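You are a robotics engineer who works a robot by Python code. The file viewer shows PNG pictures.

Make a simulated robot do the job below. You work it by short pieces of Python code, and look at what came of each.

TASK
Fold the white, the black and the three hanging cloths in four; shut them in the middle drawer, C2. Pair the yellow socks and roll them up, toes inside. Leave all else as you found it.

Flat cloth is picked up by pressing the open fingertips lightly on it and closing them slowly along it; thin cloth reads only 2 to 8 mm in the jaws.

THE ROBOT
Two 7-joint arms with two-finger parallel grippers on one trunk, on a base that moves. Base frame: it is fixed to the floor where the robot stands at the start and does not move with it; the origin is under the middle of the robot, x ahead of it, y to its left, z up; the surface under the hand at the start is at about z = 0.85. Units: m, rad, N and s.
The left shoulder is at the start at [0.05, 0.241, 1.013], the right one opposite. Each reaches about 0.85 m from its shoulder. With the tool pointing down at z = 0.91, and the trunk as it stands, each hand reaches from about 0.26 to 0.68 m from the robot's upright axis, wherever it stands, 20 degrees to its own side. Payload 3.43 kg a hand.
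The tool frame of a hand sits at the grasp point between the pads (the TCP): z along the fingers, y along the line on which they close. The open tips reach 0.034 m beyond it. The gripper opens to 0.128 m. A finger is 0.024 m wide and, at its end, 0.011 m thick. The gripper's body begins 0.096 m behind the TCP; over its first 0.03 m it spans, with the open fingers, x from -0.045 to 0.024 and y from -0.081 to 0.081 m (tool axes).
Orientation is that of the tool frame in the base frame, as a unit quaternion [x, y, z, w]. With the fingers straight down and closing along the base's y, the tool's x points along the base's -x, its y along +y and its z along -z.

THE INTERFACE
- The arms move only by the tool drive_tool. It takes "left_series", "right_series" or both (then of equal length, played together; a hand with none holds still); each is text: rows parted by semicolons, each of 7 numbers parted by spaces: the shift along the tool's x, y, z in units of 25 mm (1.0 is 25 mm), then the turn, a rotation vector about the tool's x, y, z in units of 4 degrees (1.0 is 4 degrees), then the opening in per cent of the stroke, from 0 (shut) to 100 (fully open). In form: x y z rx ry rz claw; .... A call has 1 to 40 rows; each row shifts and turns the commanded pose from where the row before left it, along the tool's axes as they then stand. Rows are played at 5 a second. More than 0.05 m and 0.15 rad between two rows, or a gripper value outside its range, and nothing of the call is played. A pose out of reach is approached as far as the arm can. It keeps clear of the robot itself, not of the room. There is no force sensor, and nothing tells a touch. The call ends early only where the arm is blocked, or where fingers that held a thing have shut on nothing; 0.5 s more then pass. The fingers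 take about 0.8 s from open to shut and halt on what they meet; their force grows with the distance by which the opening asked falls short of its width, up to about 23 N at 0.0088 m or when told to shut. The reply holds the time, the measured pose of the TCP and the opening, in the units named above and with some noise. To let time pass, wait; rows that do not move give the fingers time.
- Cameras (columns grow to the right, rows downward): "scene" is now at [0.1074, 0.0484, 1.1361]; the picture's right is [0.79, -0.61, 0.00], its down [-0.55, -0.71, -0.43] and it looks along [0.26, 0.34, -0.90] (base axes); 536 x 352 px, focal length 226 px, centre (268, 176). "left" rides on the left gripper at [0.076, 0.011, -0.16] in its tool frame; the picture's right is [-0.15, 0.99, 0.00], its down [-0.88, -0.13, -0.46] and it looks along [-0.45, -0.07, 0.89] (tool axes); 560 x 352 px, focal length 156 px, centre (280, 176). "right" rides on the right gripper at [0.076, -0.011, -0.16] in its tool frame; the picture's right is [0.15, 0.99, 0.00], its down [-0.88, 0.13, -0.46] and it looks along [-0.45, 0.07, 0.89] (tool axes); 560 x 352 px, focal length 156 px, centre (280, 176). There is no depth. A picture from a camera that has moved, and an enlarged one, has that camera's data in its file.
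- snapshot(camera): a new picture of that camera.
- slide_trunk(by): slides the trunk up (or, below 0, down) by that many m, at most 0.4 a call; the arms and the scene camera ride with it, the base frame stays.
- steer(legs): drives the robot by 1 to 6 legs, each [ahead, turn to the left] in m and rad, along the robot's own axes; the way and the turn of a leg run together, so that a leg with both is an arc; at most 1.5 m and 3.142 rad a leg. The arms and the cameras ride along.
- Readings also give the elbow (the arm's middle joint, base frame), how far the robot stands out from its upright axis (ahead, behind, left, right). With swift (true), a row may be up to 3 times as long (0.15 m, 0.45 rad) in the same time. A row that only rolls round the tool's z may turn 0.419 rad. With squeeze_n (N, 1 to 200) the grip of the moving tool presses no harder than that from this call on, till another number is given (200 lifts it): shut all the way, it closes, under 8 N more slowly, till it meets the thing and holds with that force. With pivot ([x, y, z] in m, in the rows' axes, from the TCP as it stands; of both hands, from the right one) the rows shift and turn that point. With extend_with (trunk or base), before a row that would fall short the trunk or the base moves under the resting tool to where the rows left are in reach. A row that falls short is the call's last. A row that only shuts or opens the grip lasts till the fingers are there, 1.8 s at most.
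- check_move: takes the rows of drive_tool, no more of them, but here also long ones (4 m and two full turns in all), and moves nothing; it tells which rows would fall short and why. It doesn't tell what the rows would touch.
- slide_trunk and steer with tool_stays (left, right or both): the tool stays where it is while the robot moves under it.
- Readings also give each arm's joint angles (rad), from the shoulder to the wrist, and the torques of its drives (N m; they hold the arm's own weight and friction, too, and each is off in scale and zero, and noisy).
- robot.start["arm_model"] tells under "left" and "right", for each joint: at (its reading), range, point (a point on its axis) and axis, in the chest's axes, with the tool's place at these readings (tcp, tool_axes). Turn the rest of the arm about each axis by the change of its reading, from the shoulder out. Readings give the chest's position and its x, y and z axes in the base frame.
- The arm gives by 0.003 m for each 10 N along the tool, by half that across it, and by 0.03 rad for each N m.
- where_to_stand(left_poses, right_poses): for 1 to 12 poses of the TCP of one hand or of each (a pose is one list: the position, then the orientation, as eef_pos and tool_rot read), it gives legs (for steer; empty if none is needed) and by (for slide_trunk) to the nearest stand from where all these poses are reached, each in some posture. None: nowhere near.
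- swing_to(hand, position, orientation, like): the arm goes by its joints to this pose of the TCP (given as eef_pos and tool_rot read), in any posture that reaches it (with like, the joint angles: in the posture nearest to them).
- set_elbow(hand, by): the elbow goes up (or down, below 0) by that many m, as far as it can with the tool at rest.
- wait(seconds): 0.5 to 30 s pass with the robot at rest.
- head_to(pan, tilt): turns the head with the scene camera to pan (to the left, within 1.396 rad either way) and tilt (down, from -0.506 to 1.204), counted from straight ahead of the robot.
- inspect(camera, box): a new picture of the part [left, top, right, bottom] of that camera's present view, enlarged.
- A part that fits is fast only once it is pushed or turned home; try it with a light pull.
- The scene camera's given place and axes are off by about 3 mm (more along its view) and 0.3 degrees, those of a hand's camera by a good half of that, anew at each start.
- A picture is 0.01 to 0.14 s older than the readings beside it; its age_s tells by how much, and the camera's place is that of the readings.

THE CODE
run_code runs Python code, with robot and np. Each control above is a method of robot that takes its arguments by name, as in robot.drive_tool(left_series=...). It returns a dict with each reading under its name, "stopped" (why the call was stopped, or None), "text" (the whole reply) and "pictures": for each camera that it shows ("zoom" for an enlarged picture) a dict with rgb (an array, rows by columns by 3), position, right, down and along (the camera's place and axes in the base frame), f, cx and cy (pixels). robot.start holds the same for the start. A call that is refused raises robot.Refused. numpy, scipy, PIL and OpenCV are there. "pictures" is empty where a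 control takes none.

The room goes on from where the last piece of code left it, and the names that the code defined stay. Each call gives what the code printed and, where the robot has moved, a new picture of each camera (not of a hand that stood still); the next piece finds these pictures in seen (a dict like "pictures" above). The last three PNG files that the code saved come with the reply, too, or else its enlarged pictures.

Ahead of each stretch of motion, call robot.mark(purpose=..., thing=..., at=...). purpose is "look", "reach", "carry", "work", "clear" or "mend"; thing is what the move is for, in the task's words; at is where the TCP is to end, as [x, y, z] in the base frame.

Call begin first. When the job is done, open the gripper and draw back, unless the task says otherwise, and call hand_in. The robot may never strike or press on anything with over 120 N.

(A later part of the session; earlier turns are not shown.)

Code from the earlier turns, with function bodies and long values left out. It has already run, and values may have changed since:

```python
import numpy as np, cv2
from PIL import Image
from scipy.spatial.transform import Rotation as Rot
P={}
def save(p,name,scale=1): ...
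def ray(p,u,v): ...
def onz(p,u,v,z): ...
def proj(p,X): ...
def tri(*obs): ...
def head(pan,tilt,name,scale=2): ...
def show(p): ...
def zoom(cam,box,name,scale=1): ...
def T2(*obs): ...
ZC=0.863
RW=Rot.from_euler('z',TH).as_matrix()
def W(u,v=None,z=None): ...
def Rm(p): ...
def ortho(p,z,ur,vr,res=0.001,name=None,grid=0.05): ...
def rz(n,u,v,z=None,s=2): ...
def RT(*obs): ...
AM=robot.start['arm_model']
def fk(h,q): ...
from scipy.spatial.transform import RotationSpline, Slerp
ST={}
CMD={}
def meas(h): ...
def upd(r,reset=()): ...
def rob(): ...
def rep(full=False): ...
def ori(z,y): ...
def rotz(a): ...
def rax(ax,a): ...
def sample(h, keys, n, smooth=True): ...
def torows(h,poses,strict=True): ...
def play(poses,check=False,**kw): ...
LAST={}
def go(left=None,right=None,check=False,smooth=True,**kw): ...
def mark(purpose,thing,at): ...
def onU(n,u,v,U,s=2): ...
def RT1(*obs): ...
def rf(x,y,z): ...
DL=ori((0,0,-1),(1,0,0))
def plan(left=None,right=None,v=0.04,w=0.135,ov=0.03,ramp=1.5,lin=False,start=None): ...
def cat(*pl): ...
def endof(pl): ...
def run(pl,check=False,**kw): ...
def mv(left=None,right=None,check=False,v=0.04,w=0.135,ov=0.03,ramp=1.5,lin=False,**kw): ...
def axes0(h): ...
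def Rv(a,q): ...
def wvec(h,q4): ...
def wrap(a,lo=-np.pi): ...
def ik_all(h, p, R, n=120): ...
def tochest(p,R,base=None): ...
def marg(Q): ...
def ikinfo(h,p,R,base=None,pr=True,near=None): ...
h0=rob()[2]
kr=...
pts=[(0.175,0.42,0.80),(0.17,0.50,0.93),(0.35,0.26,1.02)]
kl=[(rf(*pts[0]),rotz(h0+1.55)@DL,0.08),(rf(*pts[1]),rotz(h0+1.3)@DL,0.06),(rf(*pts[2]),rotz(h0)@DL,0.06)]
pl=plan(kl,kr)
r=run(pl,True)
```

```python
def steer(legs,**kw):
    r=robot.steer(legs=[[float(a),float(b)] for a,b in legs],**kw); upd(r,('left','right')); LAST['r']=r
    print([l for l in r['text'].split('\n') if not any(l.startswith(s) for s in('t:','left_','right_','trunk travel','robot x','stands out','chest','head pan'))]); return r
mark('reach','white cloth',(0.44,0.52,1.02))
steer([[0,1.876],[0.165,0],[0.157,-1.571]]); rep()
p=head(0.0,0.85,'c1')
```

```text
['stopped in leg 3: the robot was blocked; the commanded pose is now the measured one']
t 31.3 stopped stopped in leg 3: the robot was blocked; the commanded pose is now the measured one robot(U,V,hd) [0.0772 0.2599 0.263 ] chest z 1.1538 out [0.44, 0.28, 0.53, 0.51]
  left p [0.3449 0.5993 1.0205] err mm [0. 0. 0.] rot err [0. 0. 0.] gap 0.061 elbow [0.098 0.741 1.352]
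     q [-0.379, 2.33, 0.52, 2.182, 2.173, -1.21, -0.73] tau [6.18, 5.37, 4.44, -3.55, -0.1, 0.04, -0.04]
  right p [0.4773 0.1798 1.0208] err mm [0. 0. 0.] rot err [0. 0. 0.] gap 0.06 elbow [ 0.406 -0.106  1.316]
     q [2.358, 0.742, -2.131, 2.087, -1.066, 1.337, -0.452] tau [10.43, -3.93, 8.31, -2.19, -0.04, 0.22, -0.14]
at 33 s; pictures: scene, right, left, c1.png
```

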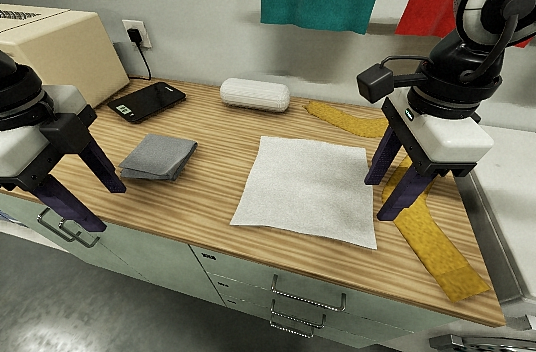

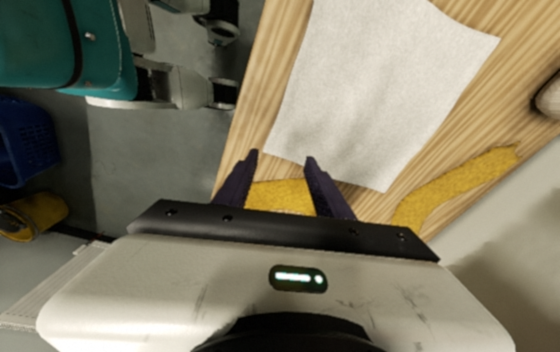

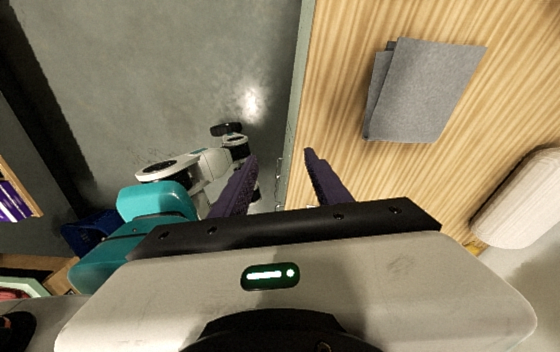

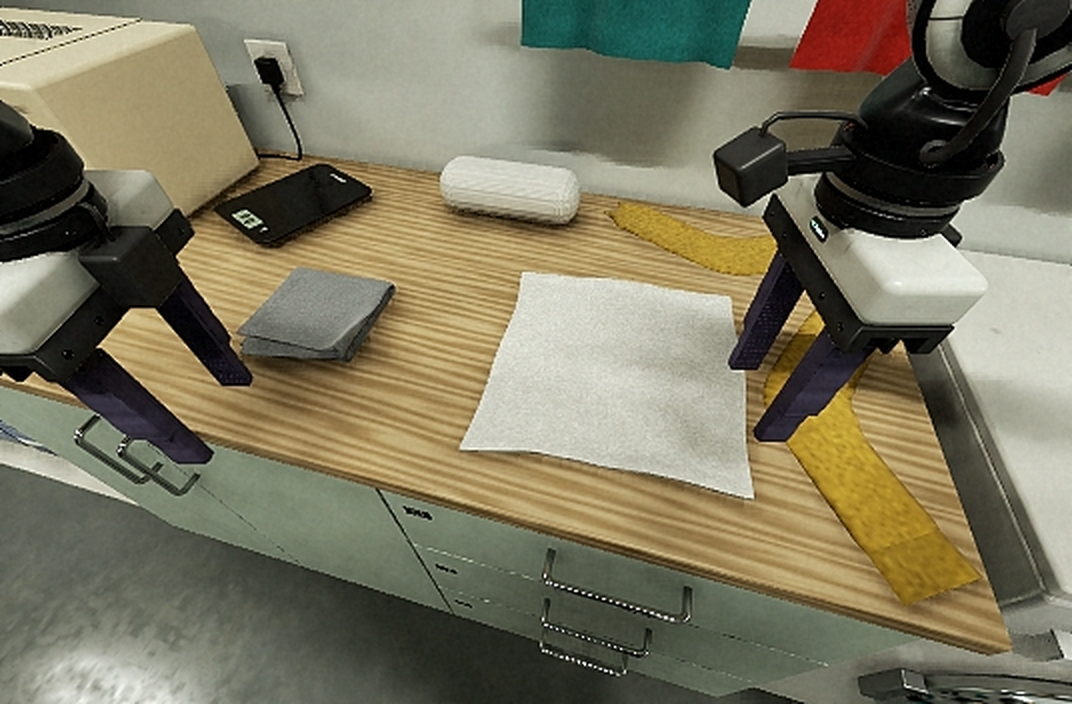

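```python
print(LAST['r']['text'])
P['r3']=seen['right'];P['l3']=seen['left']
zoom('right',[0,0,300,190],'z14',2);zoom('left',[60,90,340,300],'z15',2);
```

```text
t: 31.3
left_eef_pos: [0.149, 0.6752, 1.0205]
left_tool_rot: [0.482, 0.876, 0.002, -0.001]
left_finger_gap: 0.061
left_joint angles: [-0.379, 2.33, 0.52, 2.182, 2.173, -1.21, -0.73]
left_joint torques: [6.18, 5.37, 4.44, -3.55, -0.1, 0.04, -0.04]
left_elbow: [-0.129, 0.736, 1.352]
right_eef_pos: [0.4013, 0.3148, 1.0208]
right_tool_rot: [0.48, 0.877, 0.0, -0.001]
right_finger_gap: 0.06
right_joint angles: [2.358, 0.742, -2.131, 2.087, -1.066, 1.337, -0.452]
right_joint torques: [10.43, -3.93, 8.31, -2.19, -0.04, 0.22, -0.14]
right_elbow: [0.419, 0.021, 1.316]
trunk travel left (down, up): [-0.325, 0.076]
robot x, y, heading: [-0.0044, 0.2711, 0.568]
stands out: [0.44, 0.28, 0.53, 0.51]
chest position: [-0.0079, 0.2689, 1.1538]
chest axes: [[0.8444, 0.5357, 0.0003], [-0.5357, 0.8444, 0.0], [-0.0003, -0.0002, 1.0]]
head pan, tilt: [0.852, 0.702]
stopped in leg 3: the robot was blocked; the commanded pose is now the measured one
at 33 s; pictures: z14.png, z15.png
```

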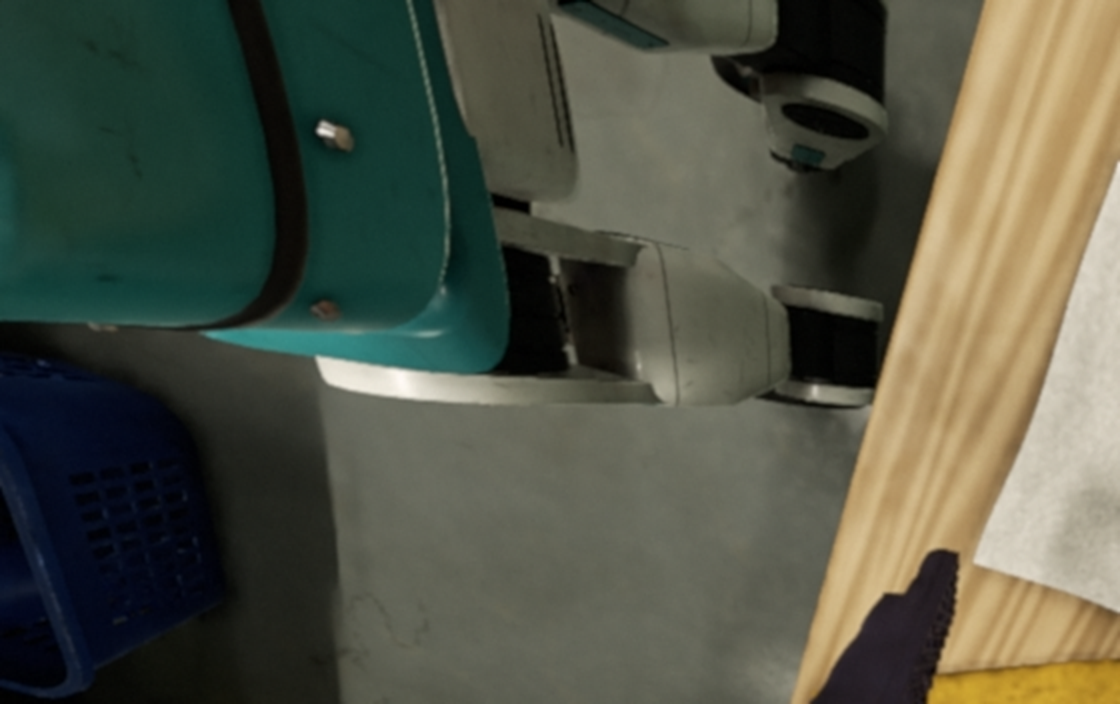

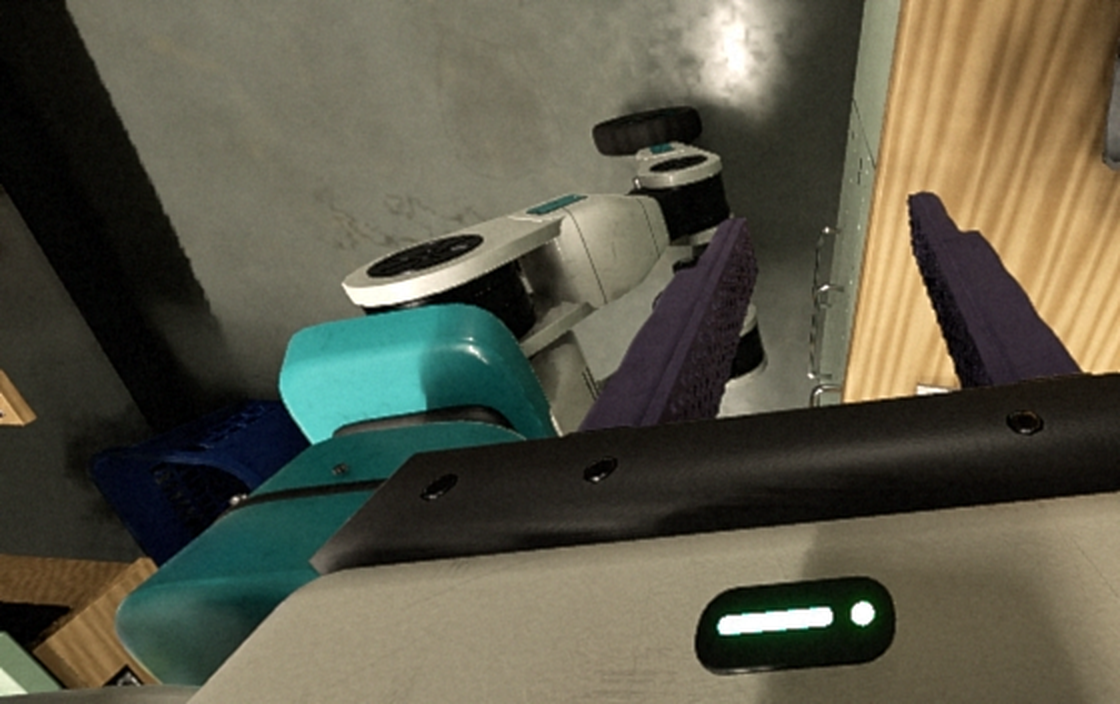

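```python
ortho('c1',ZC+0.004,(0.3,1.0),(-0.15,0.9),0.001,'o1')
print('knee R',RT(('z14',883,345),('z15',763,350)))
print('knee L',RT(('z14',887,100),('z15',722,172)))
print('wheel',rz('z15',702,122,0.1),rz('z15',593,135,0.1))
print('handle',RT(('z15',820,240),('c1',543,650)),RT(('z15',818,295),('c1',545,622)))
```

```text
knee R (array([0.288 , 0.1919, 0.4665]), array([0.0022, 0.0022]))
knee L (array([0.1804, 0.4241, 0.2804]), array([0.0003, 0.0003]))
wheel [0.1077 0.4701 0.1   ] [-0.1099  0.4195  0.1   ]
handle (array([0.3585, 0.3192, 0.2795]), array([0.0045, 0.0045])) (array([0.3611, 0.3209, 0.5026]), array([0.0015, 0.0015]))
at 33 s; pictures: o1.png
```

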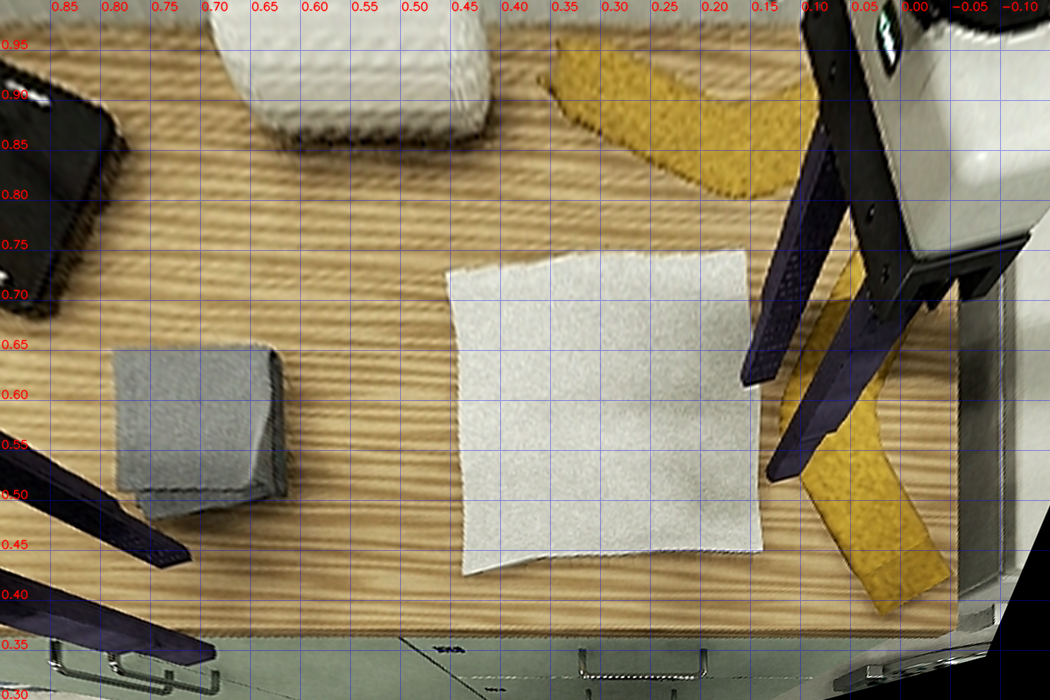

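```python
for z in (0.3,0.35,0.4,0.45,0.5):
    print(z,'l1',onz(P['l1'],240,124,z),onz(P['l1'],160,135,z),'l0',onz(P['l0'],237,141,z),' z14',rz('z14',883,345,z),rz('z14',887,100,z),'z15',rz('z15',765,355,z),rz('z15',728,200,z))
save(P['l1'],'l1',2)
```

```text
0.3 l1 [0.1921 0.0861 0.3   ] [ 0.1868 -0.2229  0.3   ] l0 [0.221  0.1013 0.3   ]  z14 [0.2533 0.1791 0.3   ] [0.1859 0.4202 0.3   ] z15 [0.2789 0.0666 0.3   ] [0.1956 0.3817 0.3   ]
0.35 l1 [0.1862 0.0993 0.35  ] [ 0.1814 -0.1838  0.35  ] l0 [0.2102 0.1169 0.35  ]  z14 [0.2644 0.1831 0.35  ] [0.2008 0.4105 0.35  ] z15 [0.2822 0.1012 0.35  ] [0.2036 0.3983 0.35  ]
0.4 l1 [0.1804 0.1125 0.4   ] [ 0.176  -0.1447  0.4   ] l0 [0.1994 0.1324 0.4   ]  z14 [0.2755 0.1871 0.4   ] [0.2157 0.4008 0.4   ] z15 [0.2854 0.1357 0.4   ] [0.2115 0.415  0.4   ]
0.45 l1 [0.1746 0.1257 0.45  ] [ 0.1706 -0.1056  0.45  ] l0 [0.1886 0.148  0.45  ]  z14 [0.2865 0.1911 0.45  ] [0.2306 0.3911 0.45  ] z15 [0.2886 0.1702 0.45  ] [0.2195 0.4316 0.45  ]
0.5 l1 [0.1687 0.1389 0.5   ] [ 0.1652 -0.0665  0.5   ] l0 [0.1778 0.1635 0.5   ]  z14 [0.2976 0.1951 0.5   ] [0.2455 0.3813 0.5   ] z15 [0.2919 0.2048 0.5   ] [0.2275 0.4483 0.5   ]
at 33 s; pictures: l1.png
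```

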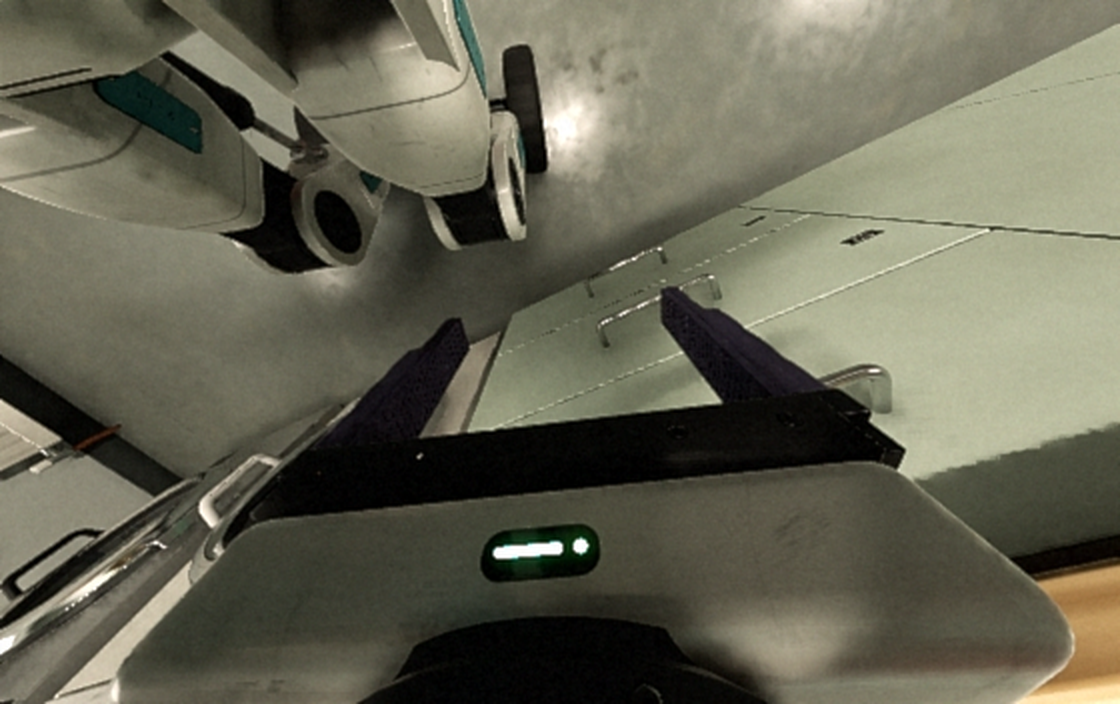

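```python
mark('reach','white cloth',(0.42,0.53,1.02))
steer([[0,-0.22]]); rep()
P['c2']=LAST['r']['pictures']['scene']
p=zoom('scene',[180,110,380,260],'z16',2)
ortho('z16',ZC+0.005,(0.38,0.8),(0.08,0.5),0.0005,'o1',0.02);
```

```text
[]
t 34.2 stopped None robot(U,V,hd) [0.0745 0.2603 0.036 ] chest z 1.1538 out [0.44, 0.28, 0.53, 0.51]
  left p [0.413  0.5311 1.0204] err mm [0. 0. 0.] rot err [0. 0. 0.] gap 0.061 elbow [0.204 0.723 1.352]
     q [-0.379, 2.328, 0.52, 2.182, 2.173, -1.21, -0.728] tau [6.58, 4.86, 4.21, -3.35, -0.18, 0.0, -0.08]
  right p [0.4499 0.0928 1.0205] err mm [0. 0. 0.] rot err [0. 0. 0.] gap 0.06 elbow [ 0.317 -0.17   1.316]
     q [2.356, 0.742, -2.128, 2.086, -1.068, 1.339, -0.45] tau [10.16, -4.82, 8.34, -2.33, 0.0, 0.25, -0.1]
Traceback (most recent call last):
  File "code26", line 4, in <module>
    P['c2']=LAST['r']['pictures']['scene']
            ~~~~~~~~~~~~~~~~~~~~~^^^^^^^^^
KeyError: 'scene'
at 34 s; pictures: scene, right, left
```

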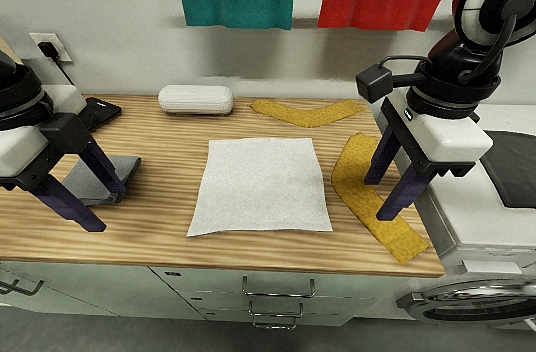

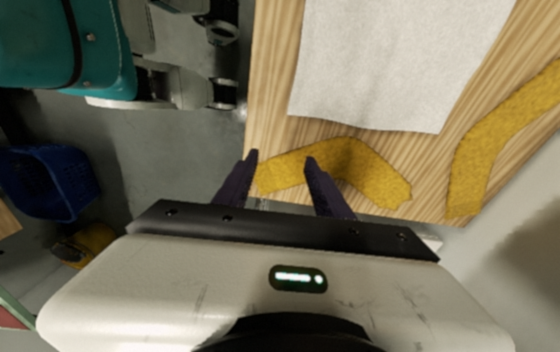

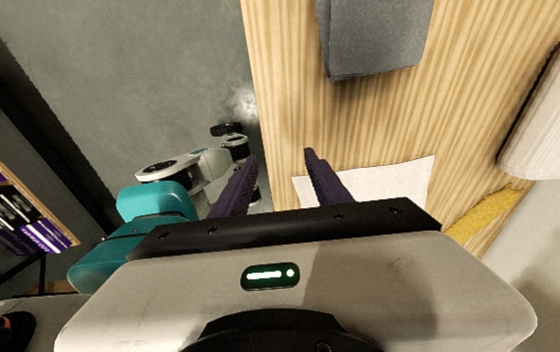

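```python
P['c2']=seen['scene'];P['r4']=seen['right'];P['l4']=seen['left']
p=zoom('scene',[170,120,360,245],'z16',2)
p=zoom('right',[270,60,470,160],'z17',2)
p=zoom('left',[270,130,460,230],'z18',2)
```

```text
at 34 s; pictures: z16.png, z17.png, z18.png
```

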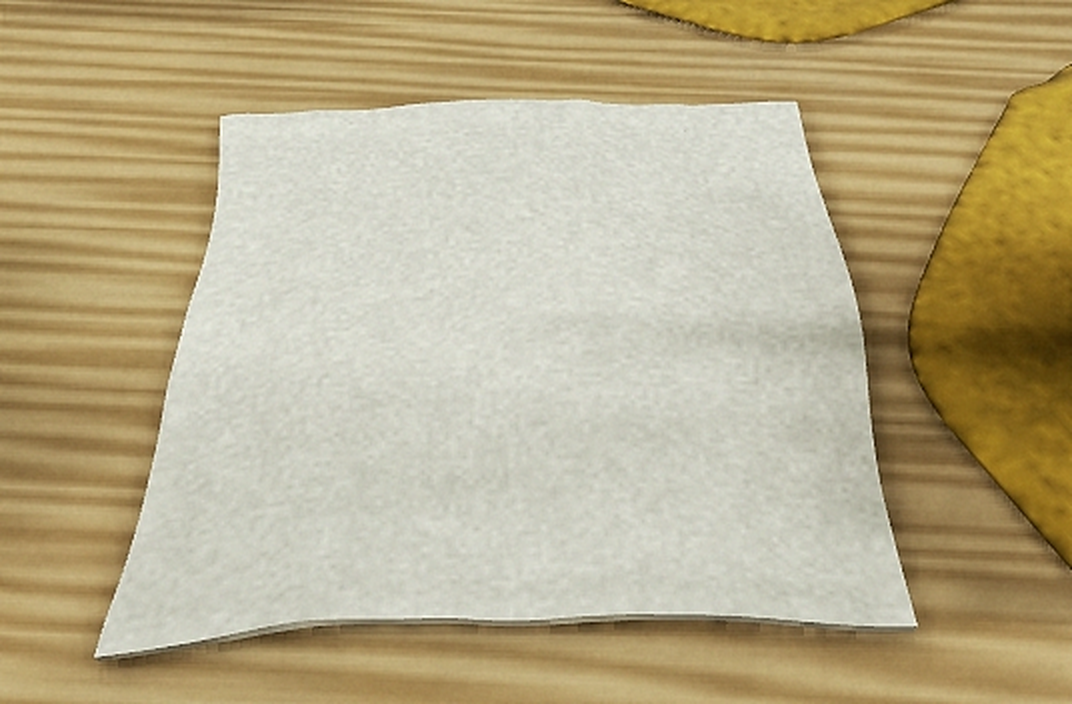

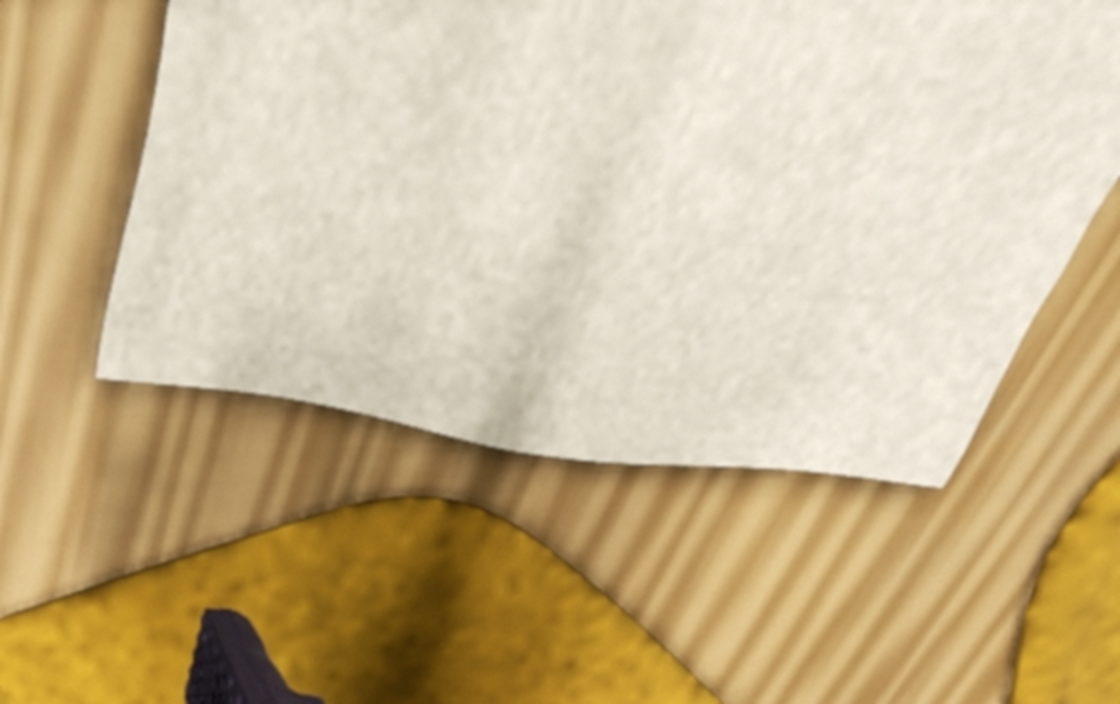

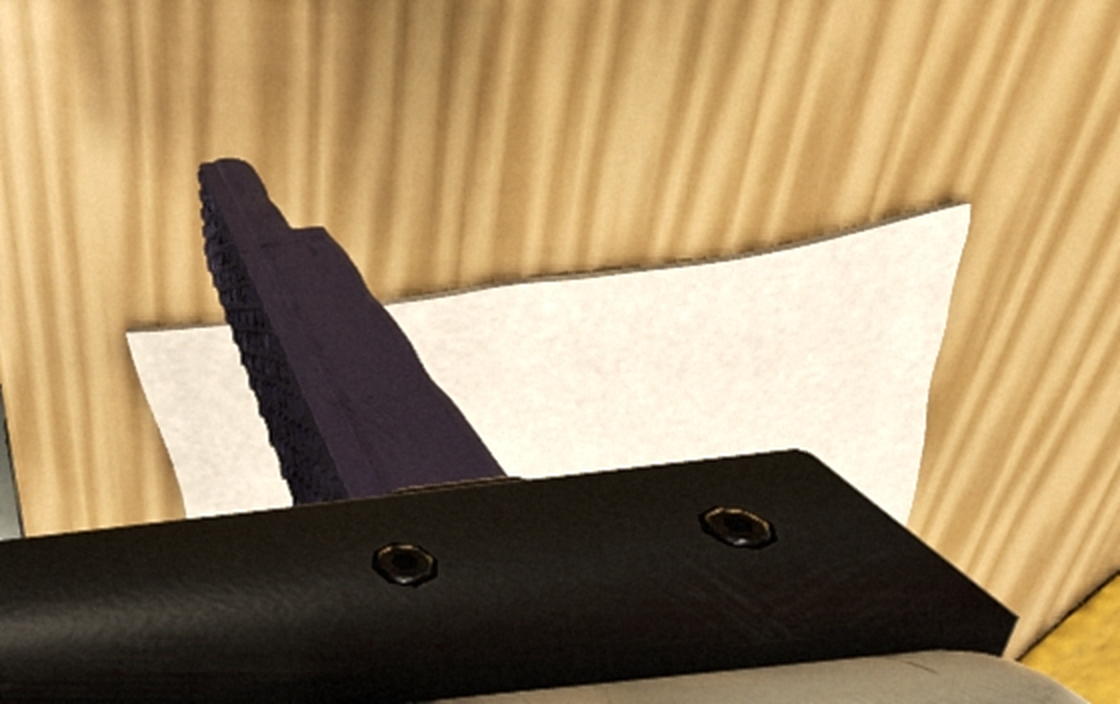

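```python
print('FL',RT(('z16',94,656),('z18',126,332)))
print('BL',RT(('z16',220,115),('z18',970,204)))
print('FR',RT(('z16',917,625),('z17',96,378)))
print('BR',RT(('z16',797,101),('z17',942,488)))
for uv in [(94,656),(220,115),(917,625),(797,101),(200,637),(830,622)]: print(rz('z16',*uv,0.868))
```

```text
FL (array([0.4296, 0.4413, 0.8611]), array([0.0007, 0.0007]))
BL (array([0.7382, 0.4601, 0.8606]), array([0.0013, 0.0013]))
FR (array([0.4555, 0.1372, 0.8573]), array([0.0016, 0.0016]))
BR (array([0.7462, 0.1586, 0.8737]), array([0.0024, 0.0024]))
[0.4256 0.4387 0.868 ]
[0.7274 0.4565 0.868 ]
[0.4492 0.1388 0.868 ]
[0.7501 0.1563 0.868 ]
[0.4345 0.402  0.868 ]
[0.4493 0.1707 0.868 ]
at 34 s; pictures: none, as the robot has not moved
```

```python
def tip(p,R): return np.array(p,float)-0.034*R[:,2]
def tipz(h): p,R=meas(h); return p+0.034*R[:,2]
def pitch(R,a,yaw=0): return rotz(yaw)@rax((0,-1,0),a)@R   # a>0: fingers point away (+U)
YW=0.07; eu=np.array([np.cos(YW),np.sin(YW),0]); ev=np.array([-np.sin(YW),np.cos(YW),0]); EZ=np.array([0,0,1.])
RG=pitch(DL,0.05,YW); print(RG[:,2])
gL=np.array([0.4315,0.414,0])+0.017*eu; gR=np.array([0.450,0.164,0])+0.017*eu
pl=plan([(tip(gL+EZ*0.92,RG),RG,0.05),(tip(gL+EZ*0.874,RG),RG,0.05)],[(tip(gR+EZ*0.92,RG),RG,0.05),(tip(gR+EZ*0.874,RG),RG,0.05)],v=0.03,ramp=2.5)
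r=run(pl,True)
if 'every row' in r['text']:
    mark('reach','white cloth',tip(gL+EZ*0.864,RG)); run(pl); rep()
    zoom('left',[200,110,380,230],'z19',1);zoom('right',[200,110,380,230],'z20',1)
```

```text
[ 0.0499  0.0035 -0.9988]
9 rows: every row is in reach
NOTE: ["left joints allow a turn about the tool's z of: [2.793, -3.142]", "right joints allow a turn about the tool's z of: [3.491, -2.793]"]
t 36.5 stopped None robot(U,V,hd) [0.0745 0.2603 0.036 ] chest z 1.1533 out [0.45, 0.28, 0.47, 0.43]
  left p [0.4465 0.4141 0.9083] err mm [-0.3 -0.9  0.3] rot err [ 0.    -0.003 -0.001] gap 0.05 elbow [0.345 0.667 1.279]
     q [-1.038, 2.562, 0.939, 2.124, 1.754, -1.077, -0.169] tau [8.78, 1.41, 5.0, -1.98, -0.11, 0.11, -0.08]
  right p [0.4654 0.1645 0.9075] err mm [ 0.1 -0.5 -0.5] rot err [-0.002 -0.003 -0.005] gap 0.0502 elbow [ 0.388 -0.089  1.292]
     q [2.115, 0.442, -2.215, 2.046, -1.319, 1.023, -0.215] tau [12.89, -0.46, 8.04, -0.78, -0.13, 0.09, -0.12]
at 36 s; pictures: scene, right, left, z19.png, z20.png
```

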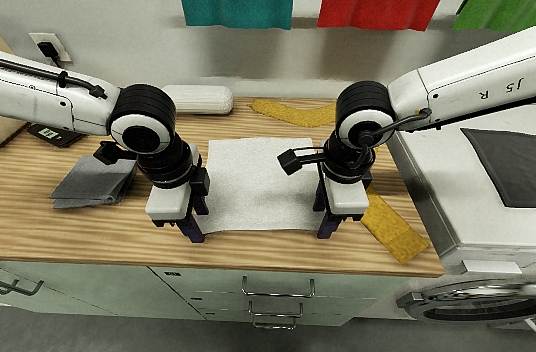

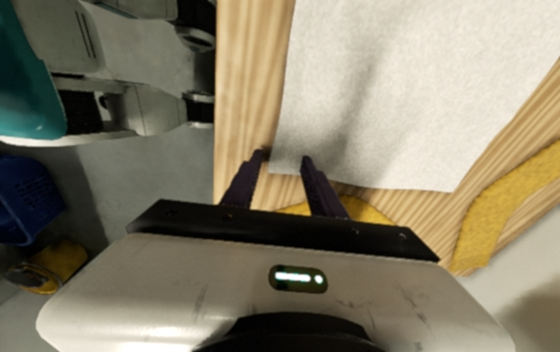

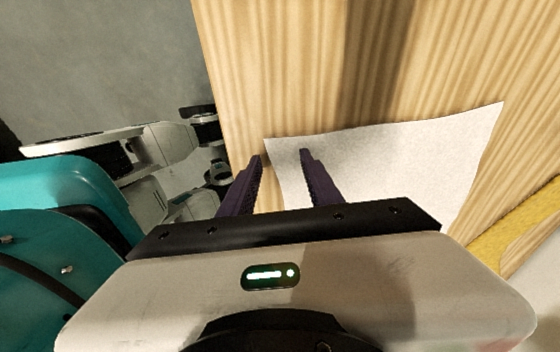

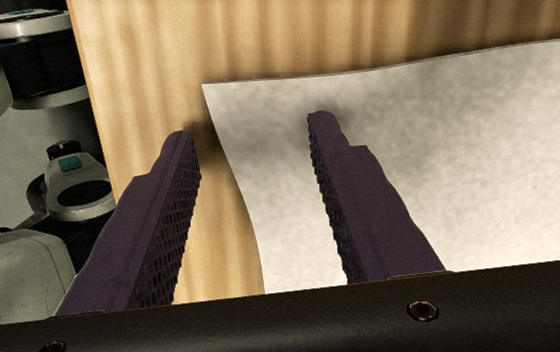

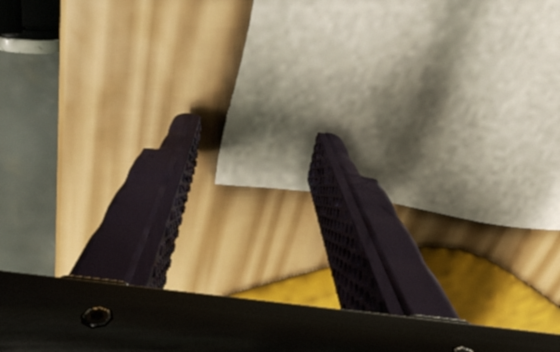

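```python
RP=pitch(DL,0.2,YW)
def foldkeys(g,Lf,R0,R1,o,zt=0.875,hh=0.11,e=None):
    e=eu if e is None else e
    ks=[]
    for f,hz in[(0.12,0.55),(0.5,1.0),(0.88,0.5),(1,0)]:
        R=Slerp([0,1],Rot.from_matrix([R0,R1]))(f).as_matrix()
        ks.append((tip(g+e*Lf*f+EZ*(zt+hh*hz),R),R,o))
    return ks
run(plan(foldkeys(gL,0.27,RG,RP,0.05),foldkeys(gR,0.27,RG,RP,0.05)),True);
q=np.array(ST['left_joint angles']); 
Q,El,d=ik_all('left',*tochest(*CMD['left'])); 
for a,e in zip(Q,El):
    if a[5]<0: print(np.round(a,2),np.round(e,2))
```

```text
11 rows: left hand would fall short: row 6, 7, 8, 9, 10 (row 6: joint 1, 2 at its end (1 is at the shoulder); short by 0.032 m and 0.017 rad; another posture of the arm reaches the last pose; with extend_with the robot looks for a place from which the rows are in reach)
[ 1.02  0.6  -0.98  2.13  1.24 -1.99 -0.23] [ 0.28  0.4  -0.13]
[ 1.06  0.63 -1.04  2.13  1.27 -1.95 -0.22] [ 0.28  0.41 -0.12]
[ 1.11  0.65 -1.09  2.13  1.3  -1.9  -0.2 ] [ 0.29  0.41 -0.11]
[ 1.16  0.67 -1.15  2.13  1.33 -1.86 -0.19] [ 0.29  0.42 -0.09]
[ 1.22  0.69 -1.21  2.13  1.35 -1.81 -0.18] [ 0.29  0.42 -0.08]
[ 1.27  0.7  -1.27  2.13  1.38 -1.77 -0.17] [ 0.29  0.43 -0.07]
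[ 1.33  0.71 -1.34  2.13  1.4  -1.72 -0.16] [ 0.29  0.43 -0.05]
[ 1.39  0.72 -1.4   2.13  1.43 -1.67 -0.15] [ 0.29  0.43 -0.04]
[ 1.45  0.73 -1.47  2.13  1.45 -1.63 -0.15] [ 0.29  0.43 -0.03]
[ 1.51  0.73 -1.54  2.13  1.48 -1.58 -0.14] [ 0.29  0.43 -0.01]
[ 1.57  0.73 -1.6   2.13  1.5  -1.54 -0.14] [ 0.29  0.43 -0.  ]
[ 1.63  0.73 -1.67  2.13  1.53 -1.49 -0.14] [0.29 0.43 0.01]
[ 1.69  0.72 -1.74  2.13  1.55 -1.44 -0.13] [0.29 0.43 0.03]
[ 1.75  0.71 -1.8   2.13  1.58 -1.4  -0.13] [0.29 0.43 0.04]
[ 1.81  0.7  -1.86  2.13  1.6  -1.35 -0.13] [0.29 0.43 0.05]
[ 1.86  0.69 -1.93  2.13  1.62 -1.3  -0.14] [0.29 0.42 0.07]
[ 1.91  0.67 -1.99  2.13  1.65 -1.26 -0.14] [0.29 0.42 0.08]
[ 1.97  0.65 -2.05  2.13  1.68 -1.21 -0.14] [0.29 0.41 0.09]
[ 2.01  0.63 -2.1   2.13  1.7  -1.17 -0.15] [0.29 0.41 0.1 ]
[ 2.06  0.6  -2.16  2.13  1.73 -1.12 -0.16] [0.29 0.4  0.12]
[ 2.11  0.58 -2.21  2.13  1.76 -1.07 -0.17] [0.29 0.4  0.13]
[ 2.15  0.55 -2.26  2.13  1.79 -1.03 -0.18] [0.29 0.39 0.14]
[ 2.19  0.52 -2.3   2.13  1.82 -0.98 -0.19] [0.28 0.38 0.15]
[ 2.23  0.49 -2.35  2.13  1.85 -0.94 -0.2 ] [0.28 0.37 0.16]
[ 2.26  0.46 -2.39  2.13  1.88 -0.89 -0.22] [0.28 0.37 0.17]
[ 2.29  0.42 -2.43  2.13  1.92 -0.85 -0.24] [0.28 0.36 0.18]
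[ 2.33  0.39 -2.47  2.13  1.96 -0.81 -0.26] [0.27 0.35 0.19]
[ 2.36  0.35 -2.51  2.13  2.   -0.76 -0.29] [0.27 0.34 0.2 ]
[ 2.38  0.32 -2.54  2.13  2.05 -0.72 -0.32] [0.27 0.33 0.2 ]
[-1.13  2.51  1.04  2.13  1.7  -1.17 -0.15] [0.29 0.41 0.1 ]
[-1.08  2.54  0.99  2.13  1.73 -1.12 -0.16] [0.29 0.4  0.12]
[-1.04  2.56  0.94  2.13  1.76 -1.07 -0.17] [0.29 0.4  0.13]
at 36 s; pictures: scene
```

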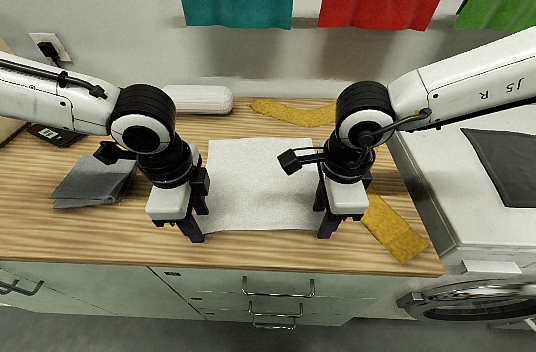

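```python
def fkroom(h,q,base=None):
    U,V,hd,cz=base if base is not None else (*rob(),ST['chest position'][2])
    p,R,pts=fk(h,q); Z=rotz(hd); o=np.array([U,V,cz]); return o+Z@p,Z@R,o+pts@Z.T
pA=np.array([0.42,0.52,1.0]); pB=tip(gL+EZ*0.94,RG)
Q,El,d=ik_all('left',*tochest(pA,RG)); qa=Q[np.argmin(abs(Q-q).sum(1))]; print(qa)
Q,El,d=ik_all('left',*tochest(pB,RG)); qb=Q[np.argmin(abs(Q-[1.9,0.7,-1.9,2.1,1.6,-1.3,-0.14]).sum(1))]; print(qb)
for f in np.linspace(0,1,9):
    p,R,pts=fkroom('left',qa+(qb-qa)*f); print(np.round(p,3),np.round(R[:,2],2),np.round(pts[3],2))
```

```text
[-0.7407  2.1295  0.9321  2.2312  1.9105 -1.386  -0.4788]
[ 2.0285  0.6919 -1.8851  2.1089  1.8176 -1.3776 -0.1934]
[0.42 0.52 1.  ] [ 0.05  0.   -1.  ] [0.24 0.76 1.28]
[0.42  0.584 1.009] [ 0.1  -0.04 -0.99] [0.17 0.79 1.26]
[0.415 0.609 1.   ] [ 0.14 -0.16 -0.98] [0.13 0.81 1.22]
[0.419 0.59  0.984] [ 0.16 -0.32 -0.93] [0.12 0.81 1.16]
[0.431 0.539 0.974] [ 0.13 -0.46 -0.88] [0.15 0.81 1.12]
[0.438 0.473 0.975] [ 0.05 -0.53 -0.85] [0.21 0.79 1.1 ]
[0.436 0.417 0.978] [-0.02 -0.47 -0.88] [0.27 0.77 1.12]
[0.434 0.394 0.974] [-0.03 -0.28 -0.96] [0.32 0.74 1.18]
[0.447 0.415 0.974] [ 0.05  0.   -1.  ] [0.34 0.69 1.26]
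at 36 s; pictures: none, as the robot has not moved
```

```python
def swing(h,p,R,like=None):
    kw={} if like is None else {'like':[float(x) for x in like]}
    r=robot.swing_to(hand=h,position=[float(x) for x in W(p)],orientation=[float(x) for x in Rot.from_matrix(RW@R).as_quat()],**kw)
    upd(r); CMD[h]=(np.array(p,float),R); LAST['r']=r
    if r['stopped']: CMD[h]=meas(h)
    return r
mark('reach','white cloth',pB)
mv(left=[((0.44,0.44,0.97),RG),(pA,RG)],v=0.045,ramp=1)
swing('left',pB,RG,qb); rep()
```

```text
NOTE: ["left joints allow a turn about the tool's z of: [2.443, -3.665]"]
t 43.4 stopped None robot(U,V,hd) [0.0745 0.2603 0.036 ] chest z 1.1531 out [0.45, 0.28, 0.49, 0.43]
  left p [0.4472 0.4148 0.9736] err mm [ 0.4 -0.3 -0.4] rot err [ 0.    -0.003  0.002] gap 0.05 elbow [0.338 0.696 1.248]
     q [1.983, 0.703, -1.836, 2.105, 1.792, -1.414, -0.188] tau [9.29, -0.49, 6.05, -2.15, -0.02, -0.07, -0.07]
  right p [0.4653 0.1646 0.9077] err mm [ 0.  -0.5 -0.3] rot err [-0.002 -0.    -0.004] gap 0.0502 elbow [ 0.388 -0.09   1.292]
     q [2.115, 0.443, -2.213, 2.046, -1.318, 1.023, -0.215] tau [13.45, -0.85, 8.74, -0.84, 0.1, 0.22, -0.16]
at 43 s; pictures: scene, left
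```

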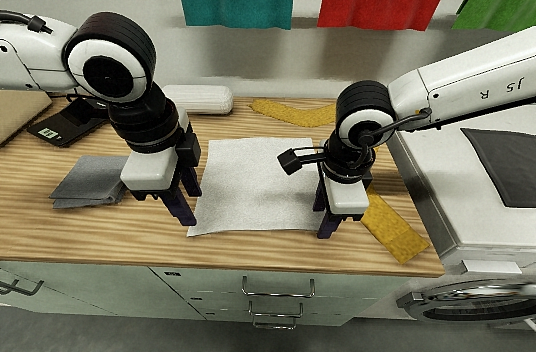

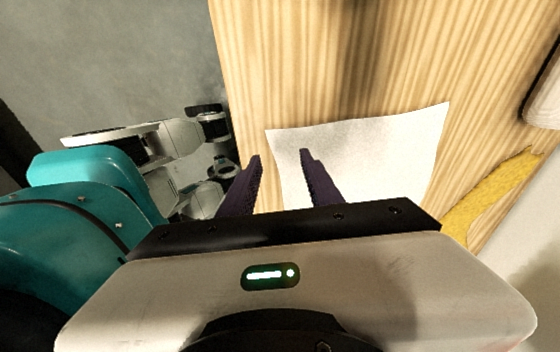

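```python
print('FL',RT1(('z19',202,84,1),('z18',126,332,2)),'FR',RT1(('z20',215,184,1),('z17',96,378,2)))
def vforce(h):
    # rough upward force at the tip from joint torques is not calibrated; print raw values instead
    return np.array(ST[h+'_joint torques'])
def quiet(f,*a,**k):
    import io,contextlib
    with contextlib.redirect_stdout(io.StringIO()): return f(*a,**k)
def errs(hs=('left','right')):
    for h in hs:
        p,R=meas(h); print('  ',h,'tip',np.round(tipz(h),4),'err',np.round((p-CMD[h][0])*1000,1),'rot',np.round(Rot.from_matrix(R@CMD[h][1].T).as_rotvec(),3),'gap',ST[h+'_finger_gap'],'tau',ST[h+'_joint torques'])
mark('reach','white cloth',tip(gL+EZ*0.864,RG))
quiet(mv,[(tip(gL+EZ*0.869,RG),RG)],[(tip(gR+EZ*0.869,RG),RG)],v=0.02,ramp=2); errs()
for z in (0.866,0.864,0.862):
    quiet(mv,[(tip(gL+EZ*z,RG),RG)],[(tip(gR+EZ*z,RG),RG)],v=0.02,ramp=0); print(z); errs()
zoom('left',[220,125,340,205],'z19',1);zoom('right',[220,125,340,205],'z20',1);
```

```text
FL (array([0.43  , 0.4435, 0.8661]), array([0.0001, 0.0001])) FR (array([0.4559, 0.1392, 0.8632]), array([0., 0.]))
   left tip [0.4482 0.4148 0.8689] err [-0.3 -0.4 -0.1] rot [-0.001 -0.002  0.002] gap 0.05 tau [9.09, -0.85, 5.69, -0.51, -0.2, 0.08, -0.01]
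   right tip [0.467  0.1645 0.8696] err [ 0.  -0.6  0.6] rot [-0.002 -0.    -0.004] gap 0.0502 tau [12.62, -1.97, 7.87, -0.71, -0.04, 0.22, -0.12]
0.866
   left tip [0.4479 0.4148 0.8657] err [-0.5 -0.3 -0.3] rot [-0.002 -0.     0.002] gap 0.05 tau [9.07, -0.91, 5.73, -0.92, -0.24, 0.13, -0.02]
   right tip [0.4669 0.1655 0.8663] err [-0.   0.4  0.3] rot [-0.002 -0.    -0.004] gap 0.0502 tau [12.82, -0.87, 7.74, -0.34, -0.14, 0.06, -0.14]
0.864
   left tip [0.4489 0.4147 0.8645] err [ 0.4 -0.4  0.5] rot [-0.001 -0.002  0.002] gap 0.05 tau [8.81, -0.71, 5.46, -0.46, -0.26, 0.16, -0.01]
   right tip [0.4669 0.1653 0.8642] err [-0.1  0.1  0.2] rot [ 0.001 -0.    -0.004] gap 0.0502 tau [12.39, -2.18, 8.29, -0.75, -0.11, 0.13, -0.08]
0.862
   left tip [0.4487 0.4147 0.8626] err [ 0.2 -0.4  0.6] rot [-0.001 -0.002  0.002] gap 0.05 tau [8.89, -0.94, 5.26, -0.35, -0.09, 0.04, 0.0]
   right tip [0.4668 0.1653 0.8625] err [-0.2  0.2  0.5] rot [-0.001 -0.002 -0.004] gap 0.0502 tau [12.56, -1.87, 7.78, -0.62, -0.15, 0.05, -0.08]
at 47 s; pictures: scene, right, left, z19.png, z20.png
```

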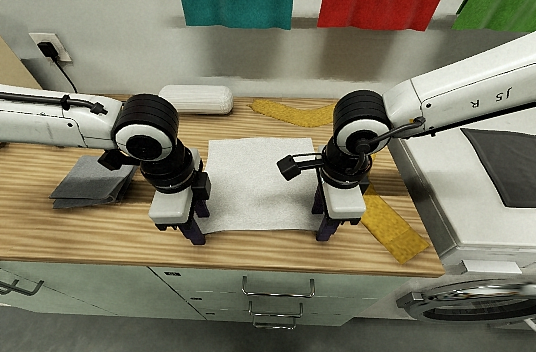

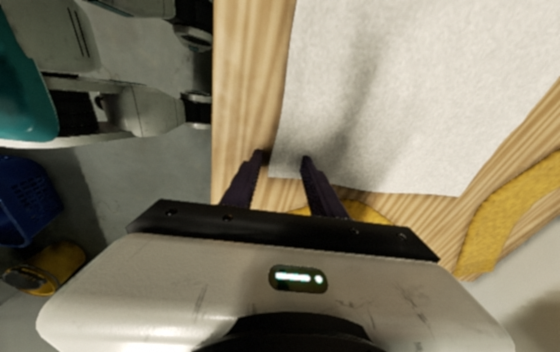

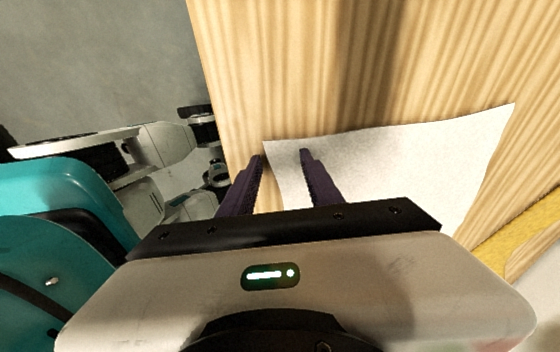

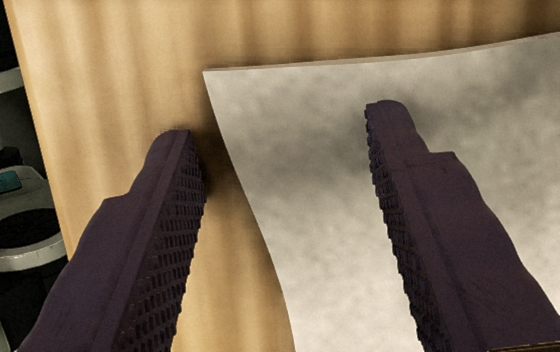

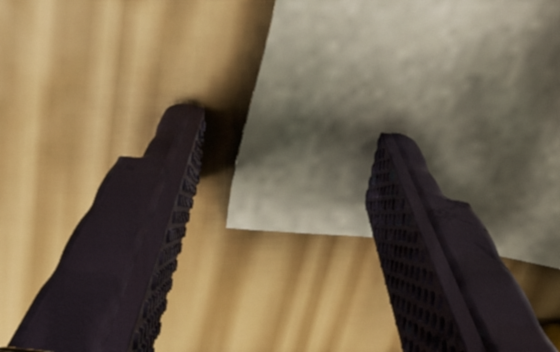

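```python
t0={h:np.array(ST[h+'_joint torques']) for h in AM}
def jac(h):
    q=np.array(ST[h+'_joint angles']);p,R,_=fkroom(h,q);p=p+0.034*R[:,2];J=[]
    for i in range(7):
        d=q.copy();d[i]+=1e-5;p2,R2,_=fkroom(h,d);J.append((p2+0.034*R2[:,2]-p)/1e-5)
    return np.array(J)
def force(h,t): return -np.linalg.lstsq(jac(h),np.array(ST[h+'_joint torques'])-t,rcond=None)[0]
for z in (0.860,0.858):
    quiet(mv,[(tip(gL+EZ*z,RG),RG)],[(tip(gR+EZ*z,RG),RG)],v=0.02,ramp=0); print(z); errs()
    F=[force(h,t0[h]) for h in AM]; print(np.round(F,1))
    if max(f[2] for f in F)>4: break
zoom('left',[220,125,340,205],'z19',1);zoom('right',[220,125,340,205],'z20',1);
```

```text
0.86
   left tip [0.4488 0.4146 0.8621] err [ 0.1 -0.5  2. ] rot [-0.    -0.006  0.002] gap 0.0502 tau [7.46, -1.36, 4.51, -1.05, -0.06, 0.15, -0.09]
   right tip [0.4668 0.1654 0.8619] err [-0.3  0.2  1.8] rot [-0.001 -0.005 -0.004] gap 0.0502 tau [11.54, -2.08, 7.16, -0.25, 0.03, 0.0, -0.09]
[[-1.7  1.1  5.4]
 [ 0.4 -0.2  2.7]]
at 47 s; pictures: scene, z19.png, z20.png
```

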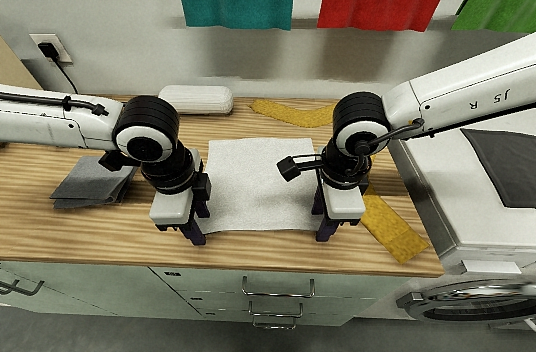

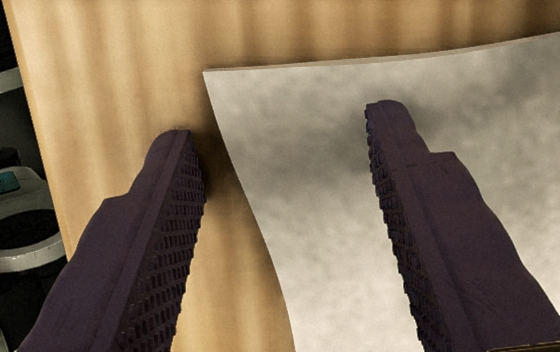

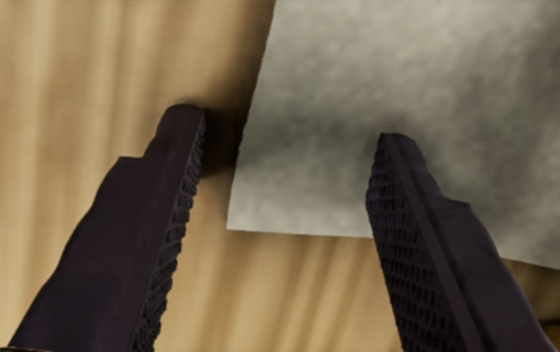

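```python
ZC=0.860
mark('work','white cloth',tip(gL+EZ*0.86,RG))
def mont(ims,name,cols=None):
    ims=[(i['rgb'] if isinstance(i,dict) else i) for i in ims]; cols=cols or len(ims)
    H=max(i.shape[0] for i in ims);Wd=max(i.shape[1] for i in ims);rows=-(-len(ims)//cols)
    M=np.zeros((H*rows,Wd*cols,3),np.uint8)
    for k,i in enumerate(ims): M[(k//cols)*H:(k//cols)*H+i.shape[0],(k%cols)*Wd:(k%cols)*Wd+i.shape[1]]=i
    Image.fromarray(M).save(name+'.png')
def zz(cam,box,name=None):
    p=robot.inspect(camera=cam,box=[int(b) for b in box])['pictures']['zoom']
    if name: P[name]=p
    return p
FB=[220,125,340,205]
quiet(mv,[(None,None,0.025)],[(None,None,0.025)],ov=0.005,ramp=0); errs()
a=[zz('left',FB),zz('right',FB)]
quiet(mv,[(None,None,0.0)],[(None,None,0.0)],ov=0.005,ramp=0); errs()
a+=[zz('left',FB),zz('right',FB)]; mont(a,'m1',2)
```

```text
left tip [0.4493 0.4147 0.8625] err [ 0.6 -0.4  2.4] rot [-0.004 -0.007 -0.001] gap 0.0248 tau [7.45, -0.12, 4.06, -0.32, 0.44, -0.32, -0.06]
   right tip [0.4683 0.1656 0.8621] err [1.2 0.3 2.1] rot [ 0.005 -0.002 -0.001] gap 0.0246 tau [10.32, -2.28, 6.6, 0.24, 0.39, 0.37, -0.11]
   left tip [0.4498 0.4145 0.8629] err [ 1.2 -0.7  2.8] rot [-0.    -0.006 -0.001] gap 0.0088 tau [7.08, -0.67, 3.41, -0.12, 0.42, -0.36, -0.04]
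   right tip [0.4682 0.1657 0.8626] err [0.9 0.4 2.5] rot [ 0.004 -0.008 -0.003] gap 0.0048 tau [10.5, -1.79, 6.75, 0.66, 0.31, 0.2, -0.13]
at 57 s; pictures: scene, right, left, m1.png
```

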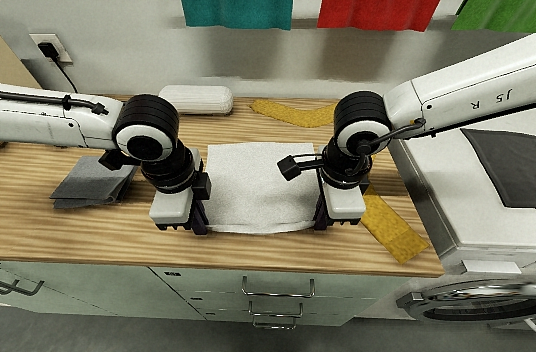

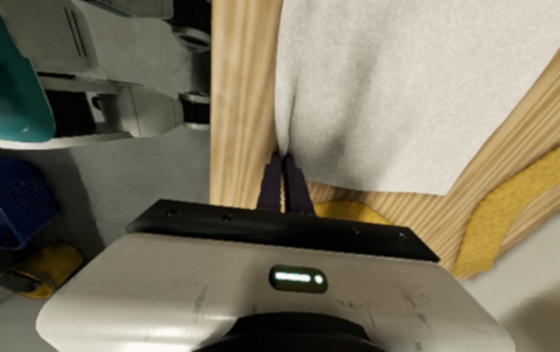

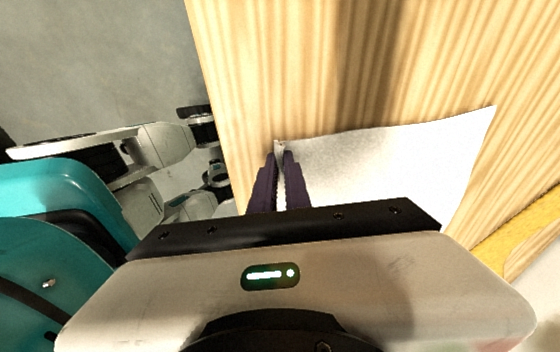

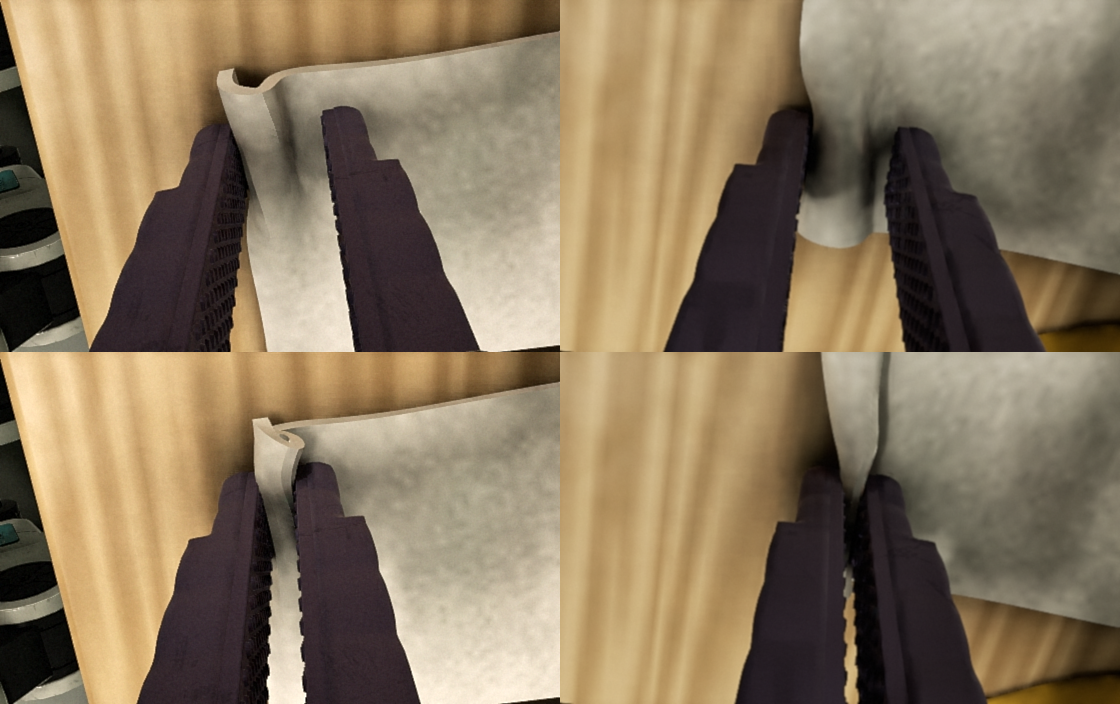

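```python
p=zoom('scene',[170,120,360,245],'z16',1)
ortho('z16',0.864,(0.38,0.8),(0.08,0.5),0.0005,'o1',0.02);
```

```text
at 57 s; pictures: z16.png, o1.png
```

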